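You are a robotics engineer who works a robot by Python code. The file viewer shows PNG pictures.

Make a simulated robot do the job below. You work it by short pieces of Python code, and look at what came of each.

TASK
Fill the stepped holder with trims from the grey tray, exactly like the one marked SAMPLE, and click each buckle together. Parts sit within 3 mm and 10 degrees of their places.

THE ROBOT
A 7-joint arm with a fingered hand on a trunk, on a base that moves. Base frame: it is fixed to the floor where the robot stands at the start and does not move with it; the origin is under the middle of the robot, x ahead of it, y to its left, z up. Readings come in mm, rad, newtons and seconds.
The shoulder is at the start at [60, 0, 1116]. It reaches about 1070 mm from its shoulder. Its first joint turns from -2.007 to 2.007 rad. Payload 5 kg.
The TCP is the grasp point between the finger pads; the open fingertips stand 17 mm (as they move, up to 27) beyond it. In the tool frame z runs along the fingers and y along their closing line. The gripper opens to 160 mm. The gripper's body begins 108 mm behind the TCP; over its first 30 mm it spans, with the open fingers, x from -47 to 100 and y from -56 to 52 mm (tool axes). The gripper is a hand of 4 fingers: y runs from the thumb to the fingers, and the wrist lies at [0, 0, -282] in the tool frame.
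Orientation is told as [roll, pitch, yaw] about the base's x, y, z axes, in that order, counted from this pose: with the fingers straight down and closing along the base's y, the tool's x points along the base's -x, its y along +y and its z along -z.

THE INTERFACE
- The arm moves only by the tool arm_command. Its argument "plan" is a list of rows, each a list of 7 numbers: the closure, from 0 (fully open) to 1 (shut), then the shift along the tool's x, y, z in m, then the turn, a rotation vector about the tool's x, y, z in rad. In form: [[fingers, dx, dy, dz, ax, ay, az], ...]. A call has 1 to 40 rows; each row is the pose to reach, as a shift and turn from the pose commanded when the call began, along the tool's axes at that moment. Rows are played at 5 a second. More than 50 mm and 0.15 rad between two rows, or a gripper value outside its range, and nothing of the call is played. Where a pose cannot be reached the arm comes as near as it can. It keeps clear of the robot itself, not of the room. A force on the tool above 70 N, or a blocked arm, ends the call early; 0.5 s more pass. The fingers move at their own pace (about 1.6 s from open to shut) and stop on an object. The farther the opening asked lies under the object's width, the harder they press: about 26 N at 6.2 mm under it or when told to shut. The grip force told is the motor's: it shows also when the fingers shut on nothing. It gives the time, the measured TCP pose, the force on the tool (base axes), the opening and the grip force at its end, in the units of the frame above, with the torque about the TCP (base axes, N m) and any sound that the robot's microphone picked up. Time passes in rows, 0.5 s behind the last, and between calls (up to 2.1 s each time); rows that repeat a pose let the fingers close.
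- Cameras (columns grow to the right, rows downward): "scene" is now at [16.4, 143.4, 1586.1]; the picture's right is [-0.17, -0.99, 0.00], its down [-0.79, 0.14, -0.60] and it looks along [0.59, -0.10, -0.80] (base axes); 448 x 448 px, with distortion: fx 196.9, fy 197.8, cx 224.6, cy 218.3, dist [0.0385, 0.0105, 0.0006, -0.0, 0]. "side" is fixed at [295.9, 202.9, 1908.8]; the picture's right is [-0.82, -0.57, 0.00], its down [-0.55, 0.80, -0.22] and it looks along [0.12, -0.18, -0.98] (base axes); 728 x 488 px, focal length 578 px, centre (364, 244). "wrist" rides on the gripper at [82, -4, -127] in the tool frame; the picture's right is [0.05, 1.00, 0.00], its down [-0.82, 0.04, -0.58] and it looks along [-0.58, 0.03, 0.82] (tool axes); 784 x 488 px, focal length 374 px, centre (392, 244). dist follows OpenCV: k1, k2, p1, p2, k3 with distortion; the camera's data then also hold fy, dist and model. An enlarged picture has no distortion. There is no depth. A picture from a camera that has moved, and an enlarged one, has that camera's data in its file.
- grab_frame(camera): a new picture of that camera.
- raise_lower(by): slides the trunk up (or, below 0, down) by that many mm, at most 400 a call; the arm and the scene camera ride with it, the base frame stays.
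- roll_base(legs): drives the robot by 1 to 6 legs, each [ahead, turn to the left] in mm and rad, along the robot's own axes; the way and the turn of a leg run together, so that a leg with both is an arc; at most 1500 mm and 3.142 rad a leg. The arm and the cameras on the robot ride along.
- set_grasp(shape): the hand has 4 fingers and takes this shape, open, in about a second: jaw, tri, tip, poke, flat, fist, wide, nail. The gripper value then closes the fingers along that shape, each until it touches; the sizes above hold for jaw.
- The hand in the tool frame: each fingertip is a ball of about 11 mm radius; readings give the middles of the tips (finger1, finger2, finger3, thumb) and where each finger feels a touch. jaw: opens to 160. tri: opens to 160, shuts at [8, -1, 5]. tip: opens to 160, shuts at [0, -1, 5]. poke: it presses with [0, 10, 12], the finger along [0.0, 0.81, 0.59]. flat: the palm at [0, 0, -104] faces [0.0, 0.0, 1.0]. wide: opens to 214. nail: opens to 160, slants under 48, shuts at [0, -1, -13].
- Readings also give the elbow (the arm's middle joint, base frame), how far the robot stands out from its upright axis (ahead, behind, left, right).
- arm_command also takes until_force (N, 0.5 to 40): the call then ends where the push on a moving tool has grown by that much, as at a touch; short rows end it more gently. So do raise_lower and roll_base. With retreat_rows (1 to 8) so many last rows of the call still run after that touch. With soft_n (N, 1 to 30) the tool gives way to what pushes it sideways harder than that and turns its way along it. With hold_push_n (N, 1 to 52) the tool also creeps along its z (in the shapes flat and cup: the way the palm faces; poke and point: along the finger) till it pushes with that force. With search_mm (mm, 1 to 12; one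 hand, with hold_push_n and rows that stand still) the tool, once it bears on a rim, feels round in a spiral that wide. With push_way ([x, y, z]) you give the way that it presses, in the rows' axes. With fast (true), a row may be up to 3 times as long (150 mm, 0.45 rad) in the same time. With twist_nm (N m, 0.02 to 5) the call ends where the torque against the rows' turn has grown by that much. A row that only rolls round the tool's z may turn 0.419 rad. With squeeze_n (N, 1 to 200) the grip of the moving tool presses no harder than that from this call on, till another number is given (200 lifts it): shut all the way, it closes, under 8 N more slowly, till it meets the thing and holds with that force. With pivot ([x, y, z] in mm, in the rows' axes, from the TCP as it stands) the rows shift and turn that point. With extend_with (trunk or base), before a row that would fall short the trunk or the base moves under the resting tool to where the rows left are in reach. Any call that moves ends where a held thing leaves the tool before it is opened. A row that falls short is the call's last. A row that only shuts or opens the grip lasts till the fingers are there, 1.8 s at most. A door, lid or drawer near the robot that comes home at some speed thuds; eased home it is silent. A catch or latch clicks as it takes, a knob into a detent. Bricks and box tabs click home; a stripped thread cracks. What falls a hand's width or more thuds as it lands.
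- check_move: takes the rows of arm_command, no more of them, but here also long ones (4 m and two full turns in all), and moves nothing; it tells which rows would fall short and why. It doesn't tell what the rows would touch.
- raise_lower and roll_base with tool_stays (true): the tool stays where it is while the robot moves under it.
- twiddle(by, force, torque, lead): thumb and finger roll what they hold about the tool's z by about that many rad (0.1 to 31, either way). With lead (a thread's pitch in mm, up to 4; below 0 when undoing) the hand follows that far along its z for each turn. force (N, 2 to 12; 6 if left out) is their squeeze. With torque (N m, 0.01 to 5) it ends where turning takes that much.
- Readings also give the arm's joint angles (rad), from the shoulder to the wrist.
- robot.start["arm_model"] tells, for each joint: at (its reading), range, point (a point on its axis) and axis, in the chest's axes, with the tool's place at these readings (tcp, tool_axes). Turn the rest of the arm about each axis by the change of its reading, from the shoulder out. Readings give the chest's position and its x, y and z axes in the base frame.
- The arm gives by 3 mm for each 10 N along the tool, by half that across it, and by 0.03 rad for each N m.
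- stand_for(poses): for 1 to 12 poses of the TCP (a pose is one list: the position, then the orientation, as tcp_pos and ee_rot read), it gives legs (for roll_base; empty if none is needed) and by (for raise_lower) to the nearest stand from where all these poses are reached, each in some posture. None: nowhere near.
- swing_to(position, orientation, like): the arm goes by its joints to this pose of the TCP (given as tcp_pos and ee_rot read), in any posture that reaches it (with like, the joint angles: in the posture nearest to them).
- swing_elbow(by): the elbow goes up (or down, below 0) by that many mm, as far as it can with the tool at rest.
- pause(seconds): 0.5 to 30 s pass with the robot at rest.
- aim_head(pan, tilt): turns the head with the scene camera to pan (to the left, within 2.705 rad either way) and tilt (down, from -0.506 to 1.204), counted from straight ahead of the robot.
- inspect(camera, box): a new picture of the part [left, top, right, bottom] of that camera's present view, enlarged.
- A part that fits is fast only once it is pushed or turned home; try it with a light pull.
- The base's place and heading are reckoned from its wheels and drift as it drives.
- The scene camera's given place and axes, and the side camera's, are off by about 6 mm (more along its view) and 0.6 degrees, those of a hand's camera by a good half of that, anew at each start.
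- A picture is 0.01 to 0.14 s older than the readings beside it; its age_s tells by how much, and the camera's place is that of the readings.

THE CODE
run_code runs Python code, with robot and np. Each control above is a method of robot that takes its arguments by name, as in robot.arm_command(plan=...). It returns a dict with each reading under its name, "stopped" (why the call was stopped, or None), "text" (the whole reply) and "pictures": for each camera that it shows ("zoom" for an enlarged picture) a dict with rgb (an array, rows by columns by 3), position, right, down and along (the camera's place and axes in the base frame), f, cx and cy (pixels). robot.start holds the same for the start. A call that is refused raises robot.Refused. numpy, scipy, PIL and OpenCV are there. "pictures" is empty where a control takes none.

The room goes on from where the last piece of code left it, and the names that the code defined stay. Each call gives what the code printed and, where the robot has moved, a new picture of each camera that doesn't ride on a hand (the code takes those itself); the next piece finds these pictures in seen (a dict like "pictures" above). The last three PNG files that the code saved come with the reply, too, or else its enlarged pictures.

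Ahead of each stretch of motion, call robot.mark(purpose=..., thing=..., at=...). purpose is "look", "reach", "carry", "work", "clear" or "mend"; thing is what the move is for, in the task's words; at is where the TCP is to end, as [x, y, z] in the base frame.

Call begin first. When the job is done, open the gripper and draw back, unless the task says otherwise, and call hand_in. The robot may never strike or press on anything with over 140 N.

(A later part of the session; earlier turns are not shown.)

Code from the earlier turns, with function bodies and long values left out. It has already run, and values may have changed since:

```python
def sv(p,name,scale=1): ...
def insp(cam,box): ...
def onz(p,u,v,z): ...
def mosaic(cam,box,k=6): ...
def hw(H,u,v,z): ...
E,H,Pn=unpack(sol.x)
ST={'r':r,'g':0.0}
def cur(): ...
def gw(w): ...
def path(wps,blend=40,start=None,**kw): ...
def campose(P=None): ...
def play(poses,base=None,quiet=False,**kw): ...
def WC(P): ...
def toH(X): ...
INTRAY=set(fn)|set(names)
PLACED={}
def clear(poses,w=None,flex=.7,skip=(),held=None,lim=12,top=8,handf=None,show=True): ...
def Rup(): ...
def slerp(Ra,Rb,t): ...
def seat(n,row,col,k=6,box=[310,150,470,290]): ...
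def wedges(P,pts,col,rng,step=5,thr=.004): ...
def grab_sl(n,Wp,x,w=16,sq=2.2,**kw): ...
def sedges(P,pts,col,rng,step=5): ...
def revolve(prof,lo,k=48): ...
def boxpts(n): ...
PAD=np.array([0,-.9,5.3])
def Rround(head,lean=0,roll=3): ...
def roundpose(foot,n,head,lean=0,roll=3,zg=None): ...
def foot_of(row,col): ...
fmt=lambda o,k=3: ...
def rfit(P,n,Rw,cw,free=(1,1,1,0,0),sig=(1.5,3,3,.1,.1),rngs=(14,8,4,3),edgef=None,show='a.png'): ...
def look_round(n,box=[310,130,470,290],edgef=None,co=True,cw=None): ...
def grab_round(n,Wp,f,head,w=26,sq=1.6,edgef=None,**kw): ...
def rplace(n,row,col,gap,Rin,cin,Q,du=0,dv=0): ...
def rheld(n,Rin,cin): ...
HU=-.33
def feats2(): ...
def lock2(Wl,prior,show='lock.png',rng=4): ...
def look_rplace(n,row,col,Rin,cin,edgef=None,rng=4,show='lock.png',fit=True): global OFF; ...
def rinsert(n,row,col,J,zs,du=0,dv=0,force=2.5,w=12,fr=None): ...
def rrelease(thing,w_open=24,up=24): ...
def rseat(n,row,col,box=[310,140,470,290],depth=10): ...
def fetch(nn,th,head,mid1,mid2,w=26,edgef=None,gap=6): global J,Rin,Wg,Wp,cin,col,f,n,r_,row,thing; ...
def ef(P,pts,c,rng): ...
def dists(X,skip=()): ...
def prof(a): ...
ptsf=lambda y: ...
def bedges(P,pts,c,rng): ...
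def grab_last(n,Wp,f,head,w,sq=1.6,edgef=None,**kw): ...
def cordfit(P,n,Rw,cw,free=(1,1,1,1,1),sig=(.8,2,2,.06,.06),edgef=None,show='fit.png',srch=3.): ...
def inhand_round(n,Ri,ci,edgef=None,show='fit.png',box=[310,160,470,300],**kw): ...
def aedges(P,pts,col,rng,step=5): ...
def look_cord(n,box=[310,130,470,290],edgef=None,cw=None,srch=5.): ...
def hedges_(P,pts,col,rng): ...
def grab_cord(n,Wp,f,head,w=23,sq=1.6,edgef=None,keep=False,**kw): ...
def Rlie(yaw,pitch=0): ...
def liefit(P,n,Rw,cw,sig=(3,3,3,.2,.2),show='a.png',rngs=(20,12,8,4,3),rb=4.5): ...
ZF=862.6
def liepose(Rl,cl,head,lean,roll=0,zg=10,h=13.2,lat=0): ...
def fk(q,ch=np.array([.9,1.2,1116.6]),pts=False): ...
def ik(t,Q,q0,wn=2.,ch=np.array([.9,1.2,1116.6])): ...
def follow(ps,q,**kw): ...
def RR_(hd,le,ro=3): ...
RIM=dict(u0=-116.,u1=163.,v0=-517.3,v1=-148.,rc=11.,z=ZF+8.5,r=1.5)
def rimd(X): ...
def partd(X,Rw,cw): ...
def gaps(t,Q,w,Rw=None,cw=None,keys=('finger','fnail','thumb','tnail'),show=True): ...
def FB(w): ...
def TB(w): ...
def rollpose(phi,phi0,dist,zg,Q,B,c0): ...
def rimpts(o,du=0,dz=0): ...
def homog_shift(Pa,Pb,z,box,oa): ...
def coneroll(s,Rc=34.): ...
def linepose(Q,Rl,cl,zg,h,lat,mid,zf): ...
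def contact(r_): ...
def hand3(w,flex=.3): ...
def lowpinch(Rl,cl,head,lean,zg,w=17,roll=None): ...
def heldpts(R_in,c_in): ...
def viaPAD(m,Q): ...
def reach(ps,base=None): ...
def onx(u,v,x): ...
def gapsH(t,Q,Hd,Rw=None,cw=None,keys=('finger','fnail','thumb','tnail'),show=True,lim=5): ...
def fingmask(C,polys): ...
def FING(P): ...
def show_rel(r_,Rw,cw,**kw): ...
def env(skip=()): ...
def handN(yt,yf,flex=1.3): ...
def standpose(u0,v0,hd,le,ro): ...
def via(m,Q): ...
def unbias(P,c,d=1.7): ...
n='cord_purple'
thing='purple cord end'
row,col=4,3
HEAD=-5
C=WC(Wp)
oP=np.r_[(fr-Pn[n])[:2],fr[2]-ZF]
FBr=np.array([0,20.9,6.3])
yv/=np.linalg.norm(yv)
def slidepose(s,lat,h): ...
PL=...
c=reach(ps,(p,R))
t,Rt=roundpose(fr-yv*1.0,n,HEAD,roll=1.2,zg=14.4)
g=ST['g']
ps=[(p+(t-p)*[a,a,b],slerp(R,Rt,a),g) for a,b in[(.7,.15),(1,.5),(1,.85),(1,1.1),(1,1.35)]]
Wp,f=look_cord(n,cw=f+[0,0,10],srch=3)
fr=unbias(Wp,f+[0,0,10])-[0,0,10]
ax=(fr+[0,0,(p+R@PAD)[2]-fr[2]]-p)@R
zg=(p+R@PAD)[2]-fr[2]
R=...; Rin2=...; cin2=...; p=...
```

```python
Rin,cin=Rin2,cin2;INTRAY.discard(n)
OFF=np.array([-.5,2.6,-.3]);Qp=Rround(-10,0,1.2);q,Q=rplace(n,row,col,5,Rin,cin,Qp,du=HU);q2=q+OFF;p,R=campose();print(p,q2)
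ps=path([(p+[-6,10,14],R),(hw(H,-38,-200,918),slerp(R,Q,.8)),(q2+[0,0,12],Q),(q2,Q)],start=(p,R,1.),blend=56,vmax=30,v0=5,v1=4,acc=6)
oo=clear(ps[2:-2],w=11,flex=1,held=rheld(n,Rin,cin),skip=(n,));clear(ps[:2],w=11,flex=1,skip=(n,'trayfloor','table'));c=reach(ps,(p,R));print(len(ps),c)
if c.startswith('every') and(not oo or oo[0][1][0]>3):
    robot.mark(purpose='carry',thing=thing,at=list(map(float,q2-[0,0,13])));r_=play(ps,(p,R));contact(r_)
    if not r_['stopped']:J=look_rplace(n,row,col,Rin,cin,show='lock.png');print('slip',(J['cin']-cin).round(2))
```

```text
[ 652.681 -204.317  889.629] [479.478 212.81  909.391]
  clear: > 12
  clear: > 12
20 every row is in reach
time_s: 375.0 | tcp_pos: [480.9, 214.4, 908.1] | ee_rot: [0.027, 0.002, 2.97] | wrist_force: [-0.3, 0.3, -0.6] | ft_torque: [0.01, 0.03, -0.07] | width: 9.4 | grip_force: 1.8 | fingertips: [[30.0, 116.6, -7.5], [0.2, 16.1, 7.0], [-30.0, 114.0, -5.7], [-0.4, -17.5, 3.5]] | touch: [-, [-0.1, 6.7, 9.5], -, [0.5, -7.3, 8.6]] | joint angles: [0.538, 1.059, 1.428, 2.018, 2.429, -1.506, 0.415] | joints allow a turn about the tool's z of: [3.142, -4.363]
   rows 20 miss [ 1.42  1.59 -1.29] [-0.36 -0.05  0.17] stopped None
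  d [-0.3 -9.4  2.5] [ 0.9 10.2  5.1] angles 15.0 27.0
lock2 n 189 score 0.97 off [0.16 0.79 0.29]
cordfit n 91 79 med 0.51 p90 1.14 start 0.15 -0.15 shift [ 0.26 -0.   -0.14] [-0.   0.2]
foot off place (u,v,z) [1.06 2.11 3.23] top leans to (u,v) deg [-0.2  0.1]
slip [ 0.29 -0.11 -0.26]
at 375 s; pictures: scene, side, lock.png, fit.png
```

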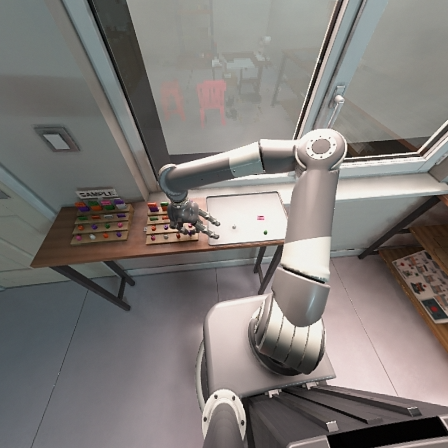

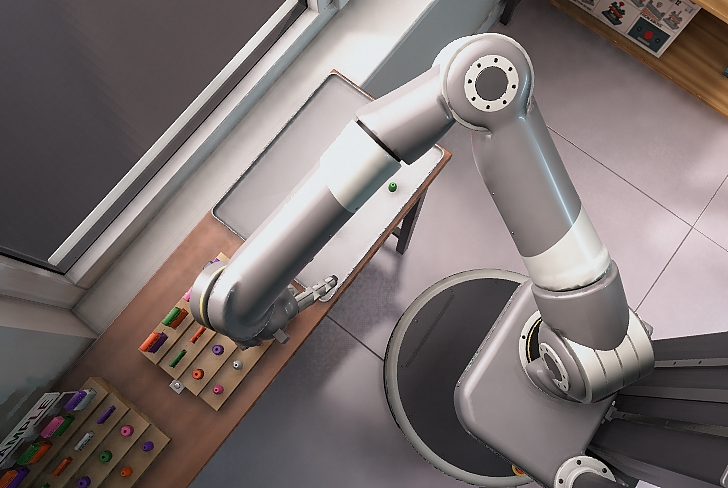

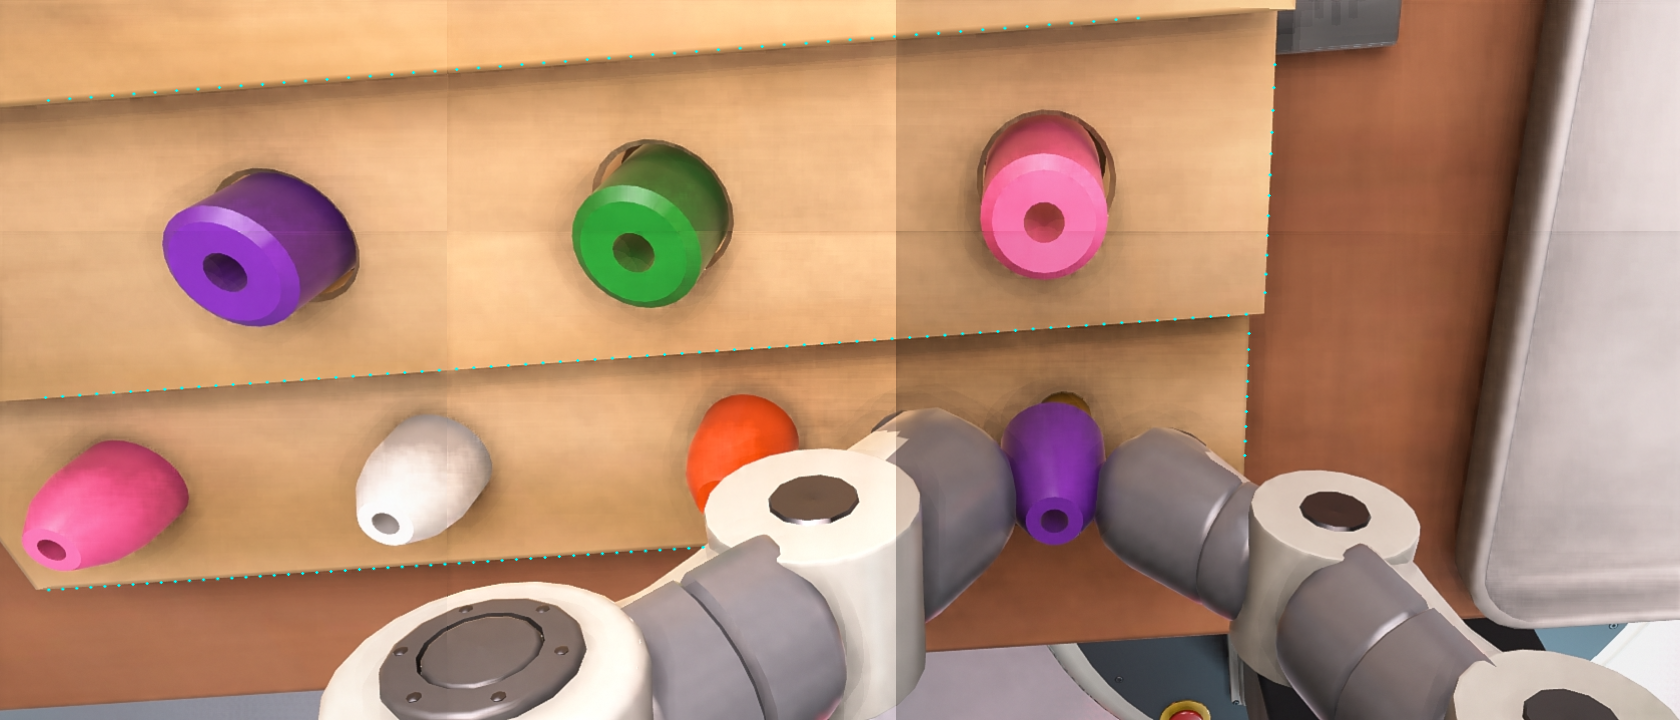

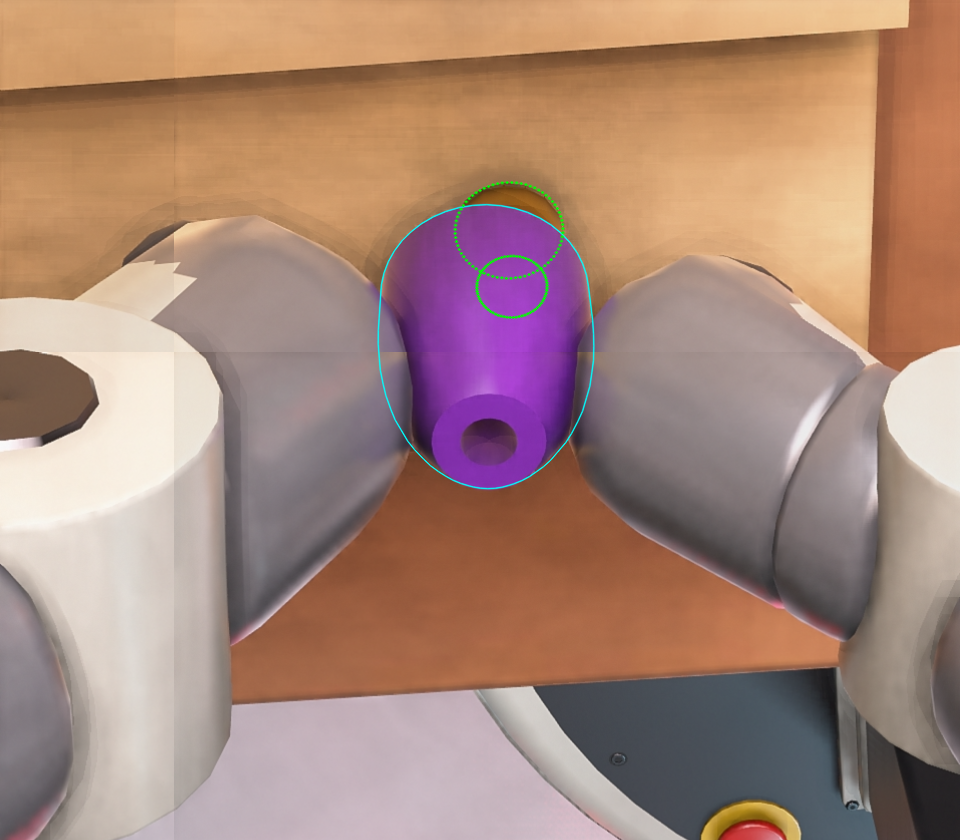

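```python
r_=rinsert(n,row,col,J,[2.6,1.3,-.8,-3.3,-5.8,-7.6,-8.5],du=-.35,dv=.15,w=11,force=2.2)
if r_ is not None:contact(r_);M=look_rplace(n,row,col,J['Rin'],J['cin'],rng=2.5,show=None);print('slip',(M['cin']-J['cin']).round(2))
```

```text
clear: nails/step4 2.0@6, thumb/step4 4.3@6, finger/step4 5.3@6, thumb/cord_orange 6.4@6
time_s: 376.9 | tcp_pos: [479.7, 212.2, 896.2] | ee_rot: [0.027, 0.004, 2.97] | wrist_force: [-0.4, 0.5, -0.1] | ft_torque: [-0.03, 0.01, 0.01] | width: 9.4 | grip_force: 2.0 | fingertips: [[30.0, 116.6, -7.5], [0.2, 16.1, 7.0], [-30.0, 114.0, -5.7], [-0.4, -17.5, 3.5]] | touch: [-, [-0.4, 7.5, 9.1], -, [0.2, -7.7, 8.3]] | joint angles: [0.539, 1.08, 1.421, 2.032, 2.398, -1.499, 0.426] | joints allow a turn about the tool's z of: [3.142, -4.363]
   rows 7 miss [0.43 1.74 0.26] [-0.08 -0.    0.13] stopped None
  d [-0.6 -8.6  2.1] [0.6 9.8 4.8] angles 14.0 26.0
lock2 n 176 score 0.93 off [-1.37  2.36 -1.04]
cordfit n 92 77 med 0.48 p90 1.18 start -0.0 -0.15 shift [0.01 0.06 0.11] [0.2 0. ]
foot off place (u,v,z) [-0.11  0.65 -7.04] top leans to (u,v) deg [0.1 0.1]
slip [ 0.01 -0.05 -0.01]
at 377 s; pictures: scene, side, fit.png
```

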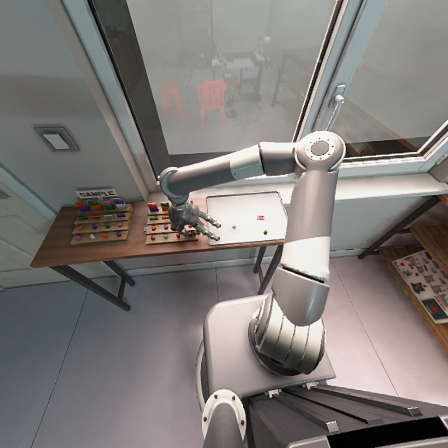

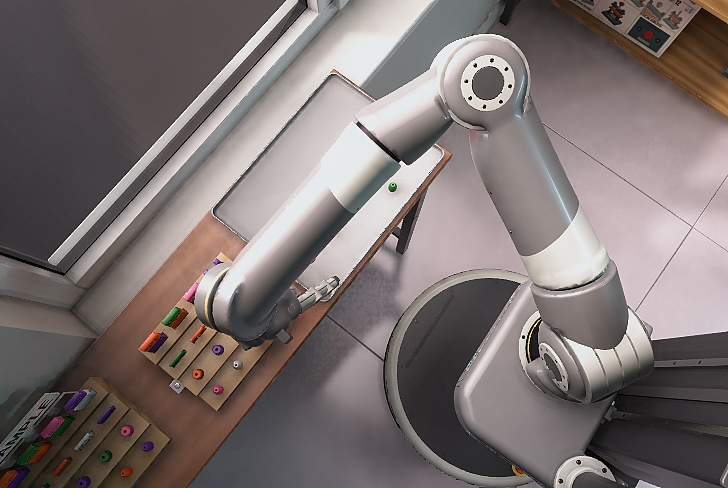

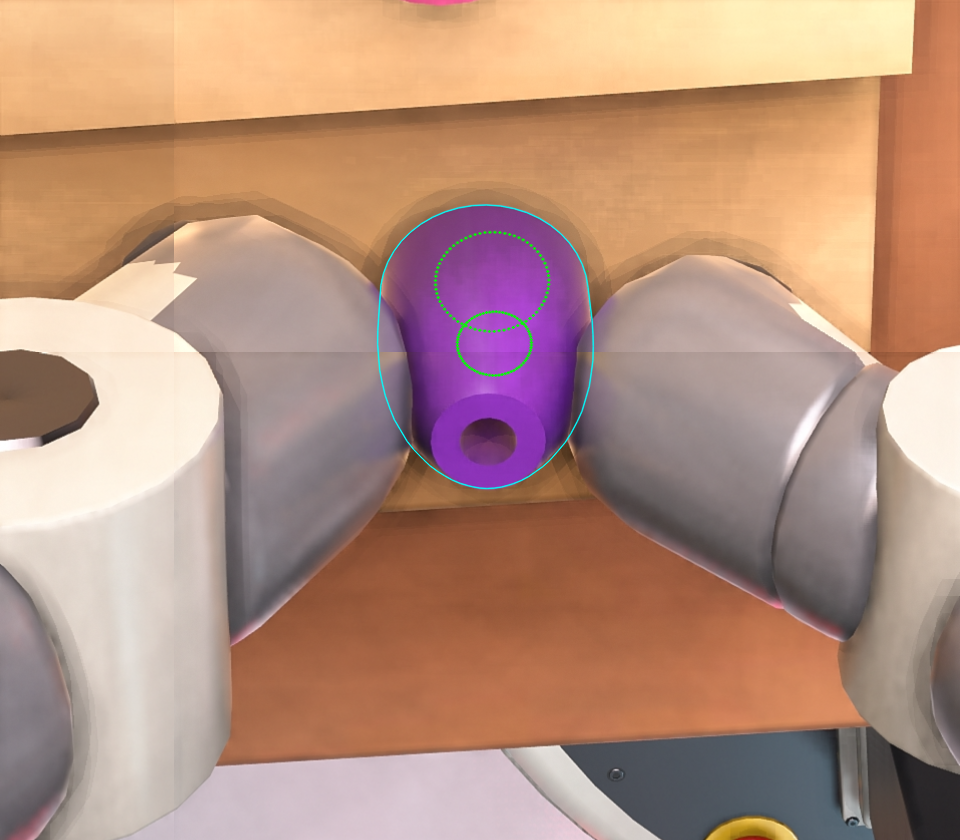

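```python
PLACED[n]=(row,col);r_=rrelease(thing,w_open=19);rseat(n,row,col,depth=0)
```

```text
rows 4 miss [2.58 0.26 0.16] [ 0.01 -0.03 -0.08] stopped None
lock2 n 197 score 0.95 off [-0.95  3.05 -0.71]
at 379 s; pictures: scene, side, seat.png
```

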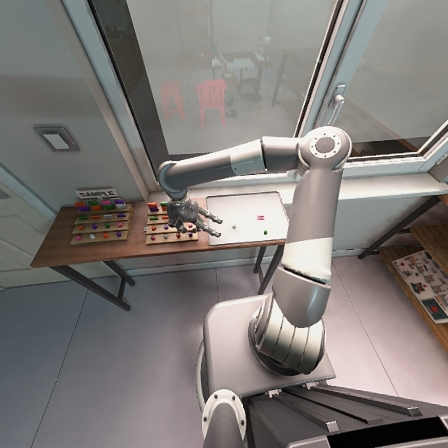

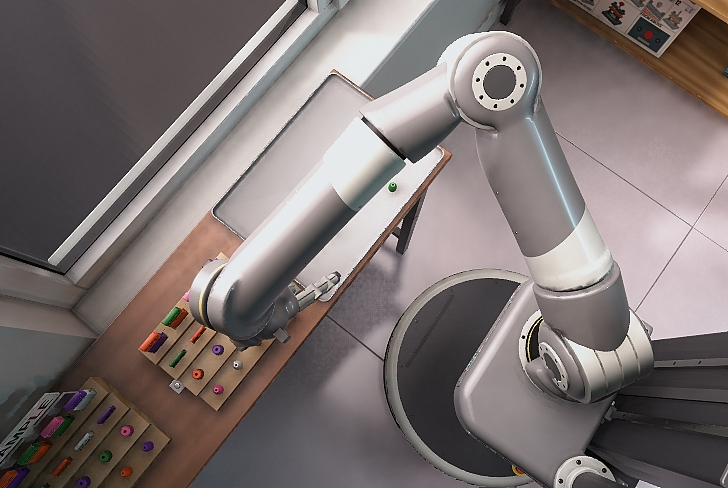

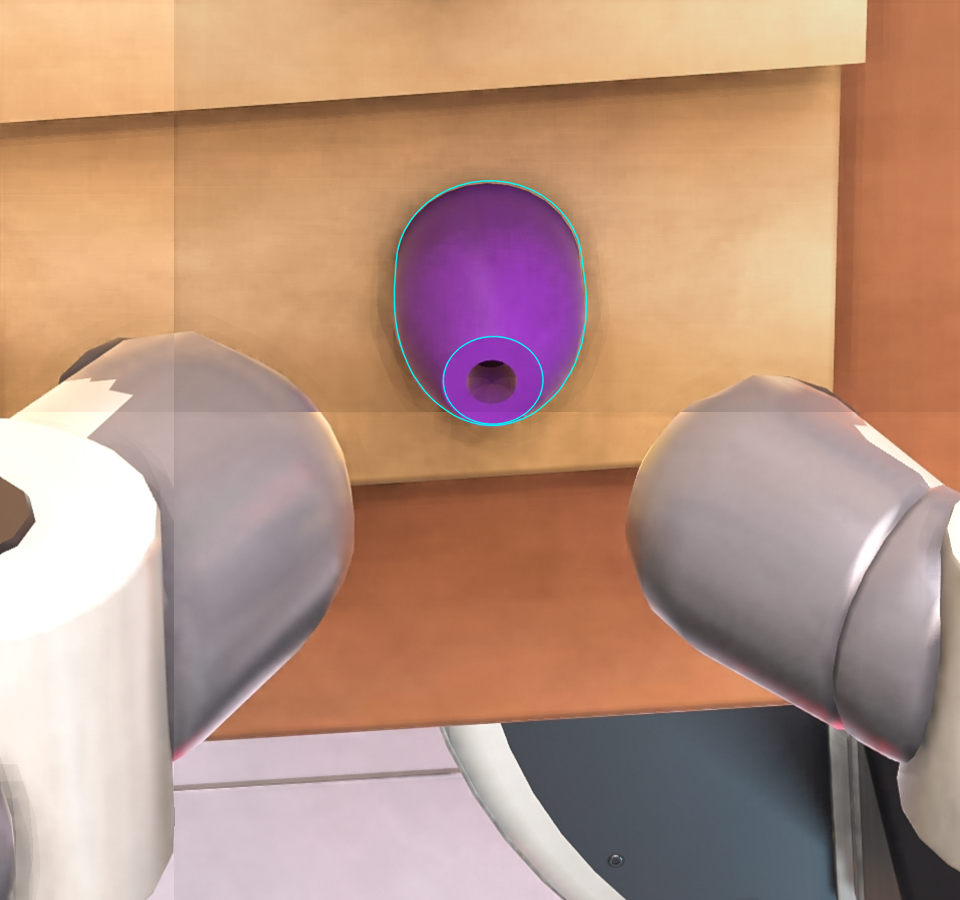

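```python
p,R=campose();e=np.array([470.,20,1050])
ps=path([(p+[0,-5,55],R,gw(45)),(e,R,0.)],start=(p,R,ST['g']),blend=60,vmax=42,v0=14,v1=8)
oo=clear(ps,flex=.5);c=reach(ps,(p,R));print(len(ps),c)
if c.startswith('every') and(not oo or oo[0][1][0]>5):
    robot.mark(purpose='clear',thing='stepped holder',at=list(map(float,e)));r_=play(ps,(p,R),squeeze_n=200)
    A=mosaic('scene',[60,180,215,255],k=6);sv(A['rgb'],'a.png',1.9)
    B_=mosaic('side',[0,240,310,488],k=5);sv(B_['rgb'],'b.png')
    Wf=robot.grab_frame(camera='wrist')['pictures']['wrist'];sv(Wf['rgb'],'c.png')
```

```text
clear: > 12
8 every row is in reach
time_s: 380.9 | tcp_pos: [471.1, 17.7, 1052.4] | ee_rot: [0.023, 0.003, 2.969] | wrist_force: [-0.1, -0.4, -0.9] | ft_torque: [0.02, -0.01, 0.04] | width: 125.4 | grip_force: 0.0 | fingertips: [[29.5, 123.9, -14.9], [-0.4, 78.8, 7.1], [-30.2, 125.4, -14.6], [-0.1, -77.7, 5.0]] | joint angles: [1.178, 0.976, 1.833, 2.07, 2.772, -1.826, 0.12] | joints allow a turn about the tool's z of: [3.142, -3.665]
   rows 8 miss [ 1.1 -2.3  2.4] [0.07 0.01 0.04] stopped None
at 381 s; pictures: scene, side, a.png, b.png, c.png
```

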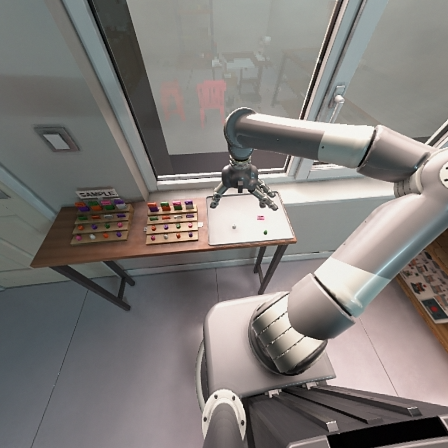

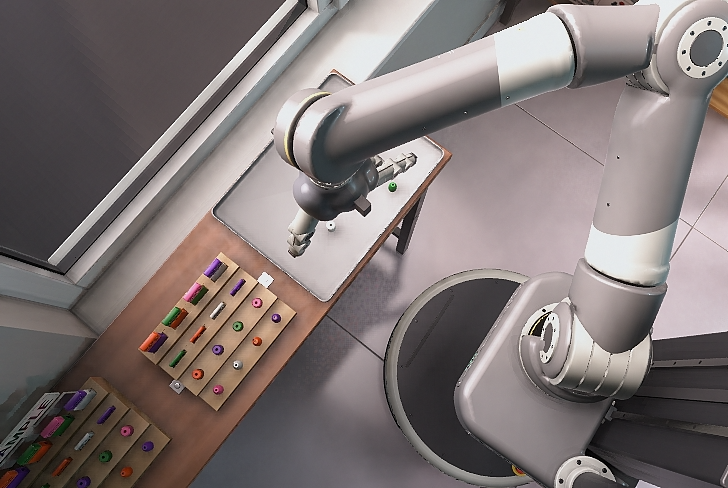

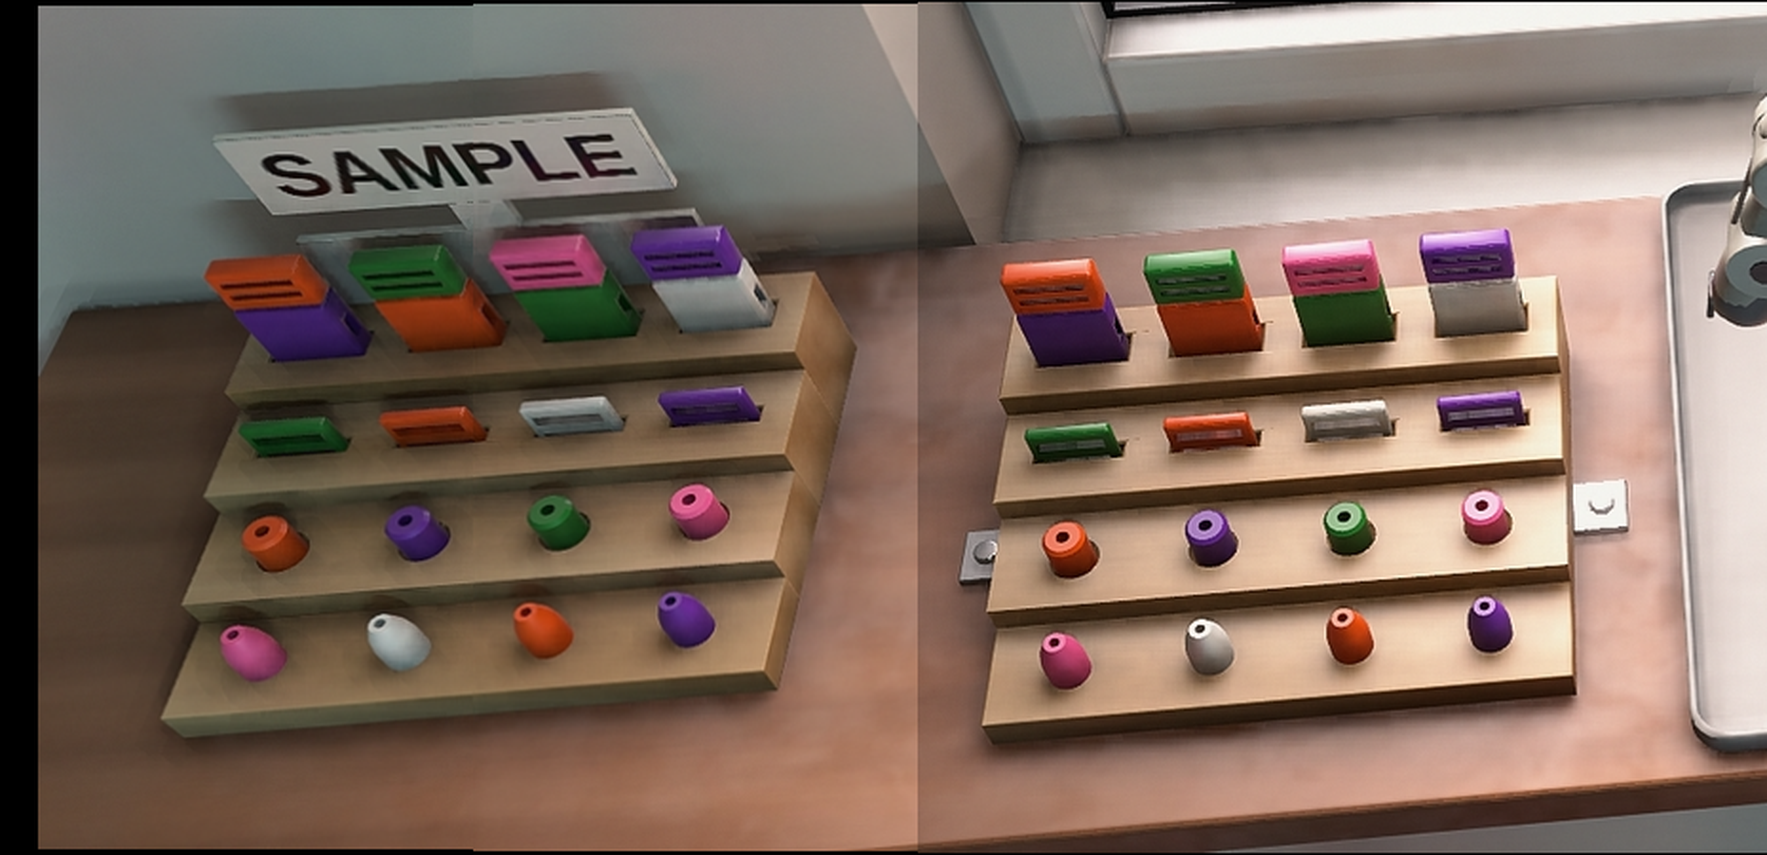

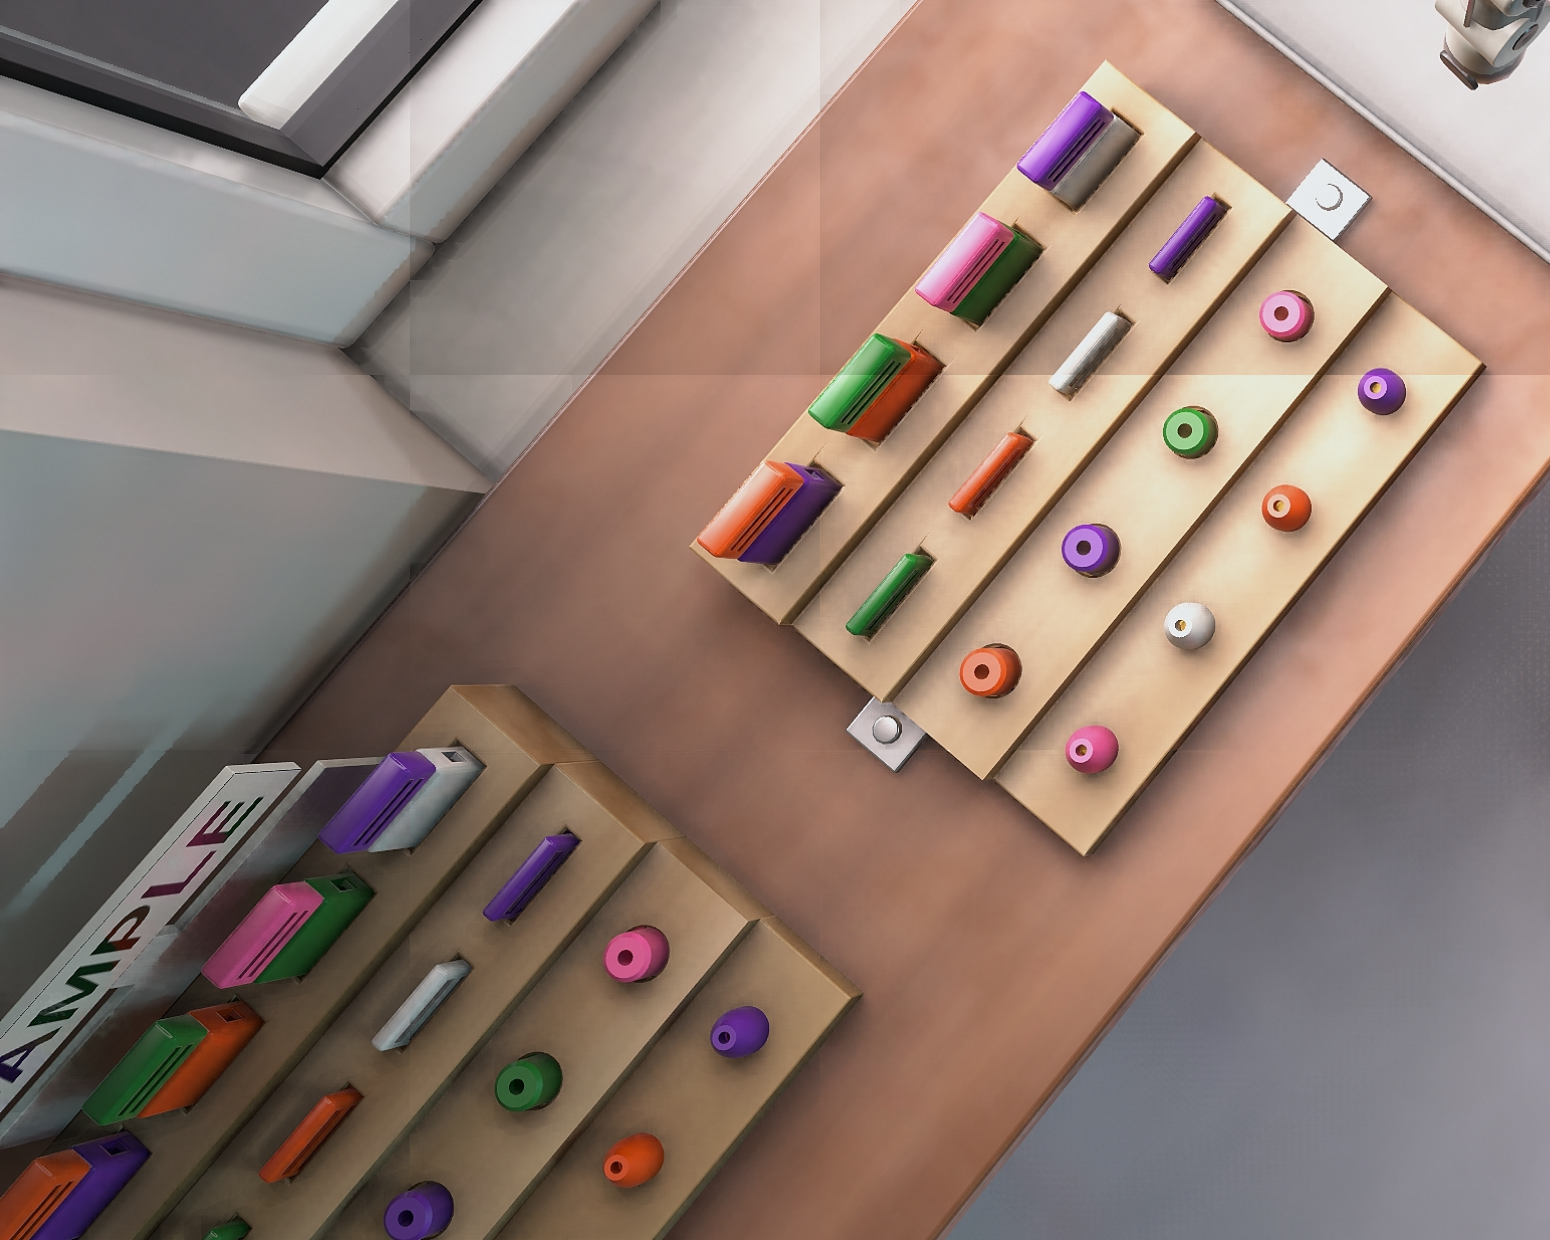

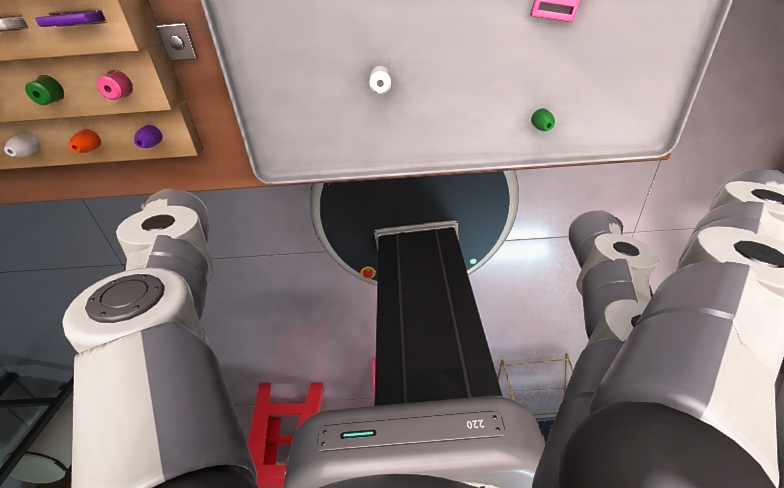

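```python
z=insp('scene',[140,185,215,250]);sv(z['rgb'],'a.png',3)
z=insp('scene',[68,185,143,250]);sv(z['rgb'],'b.png',3)
g_=robot.grab_frame(camera='scene');print(g_['text'][:300])
```

```text
taken
at 381 s; pictures: a.png, b.png
```

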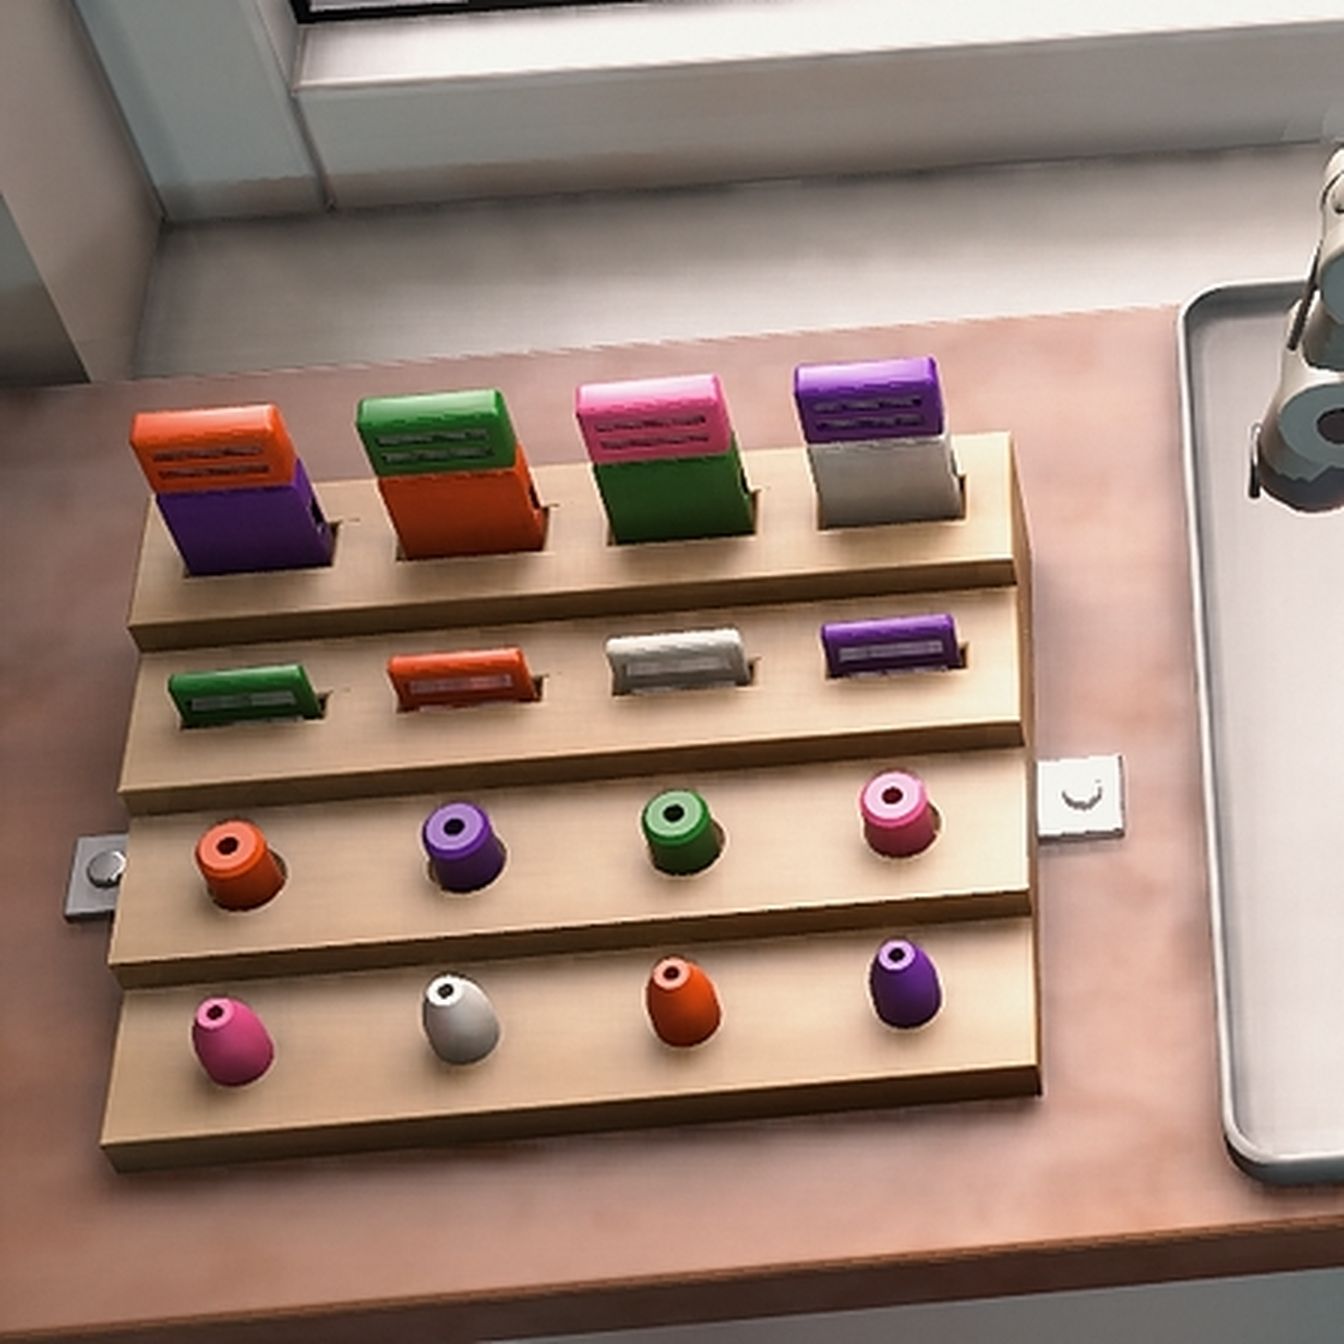

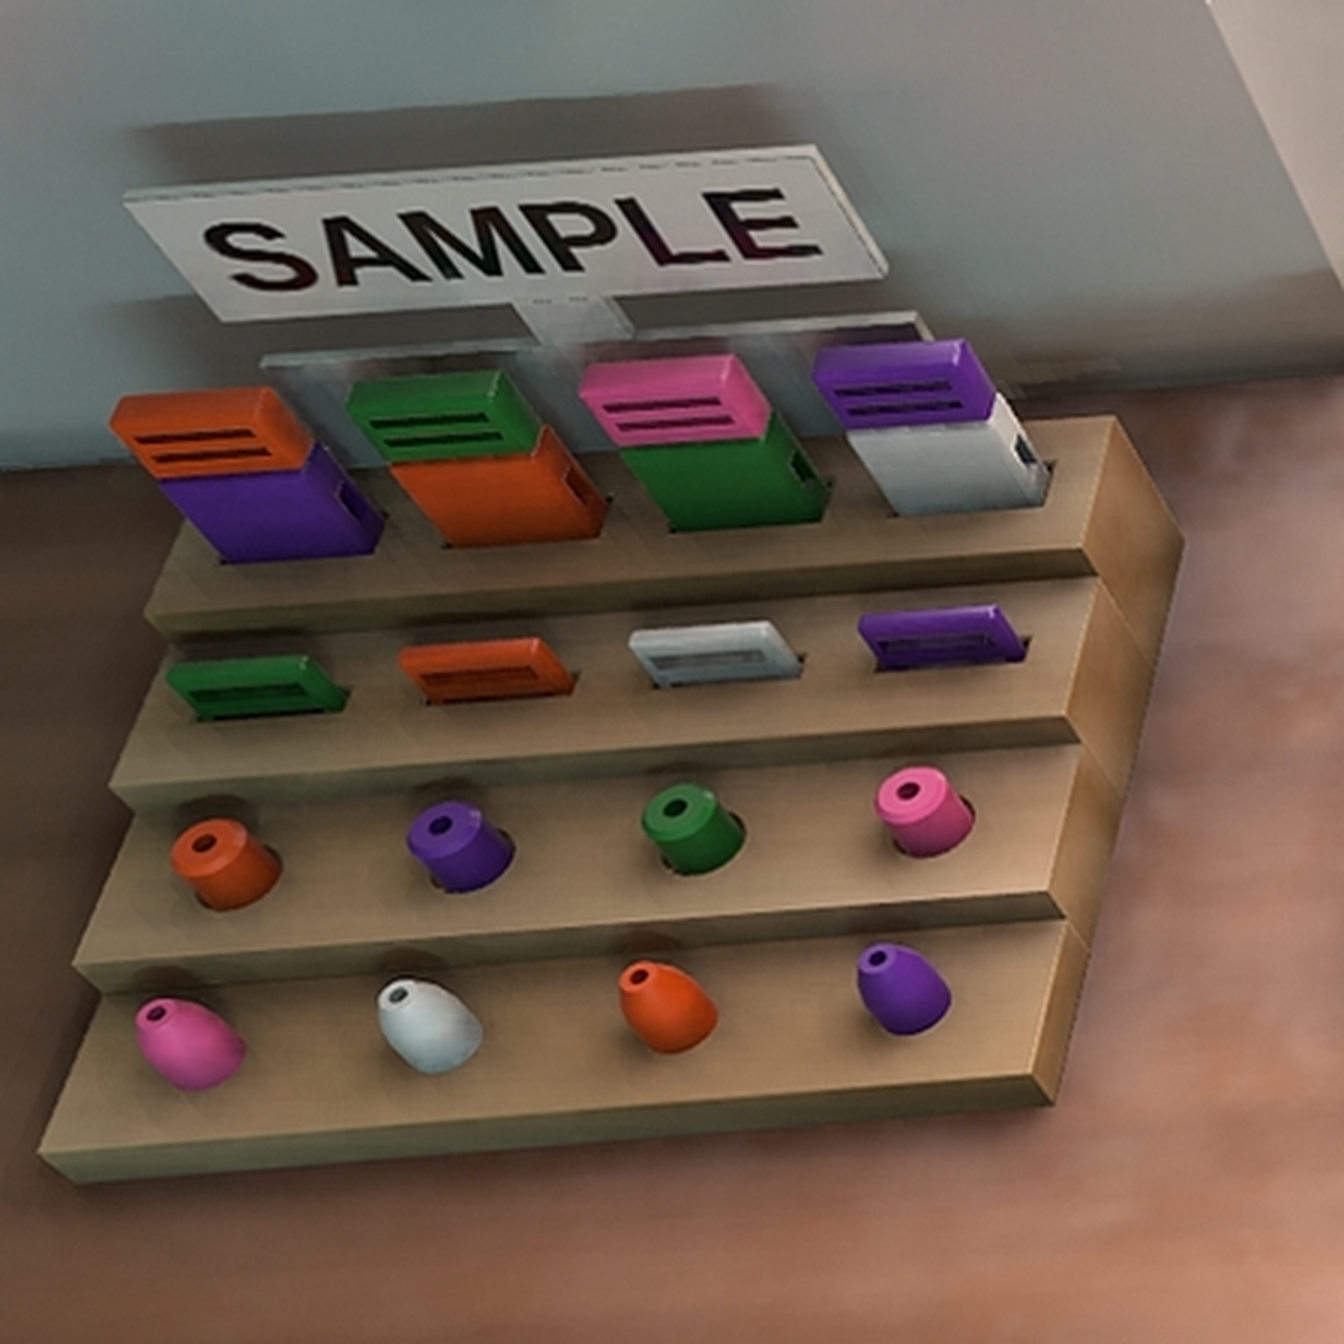

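Request:
hand_in()

```text
Handed in.
```

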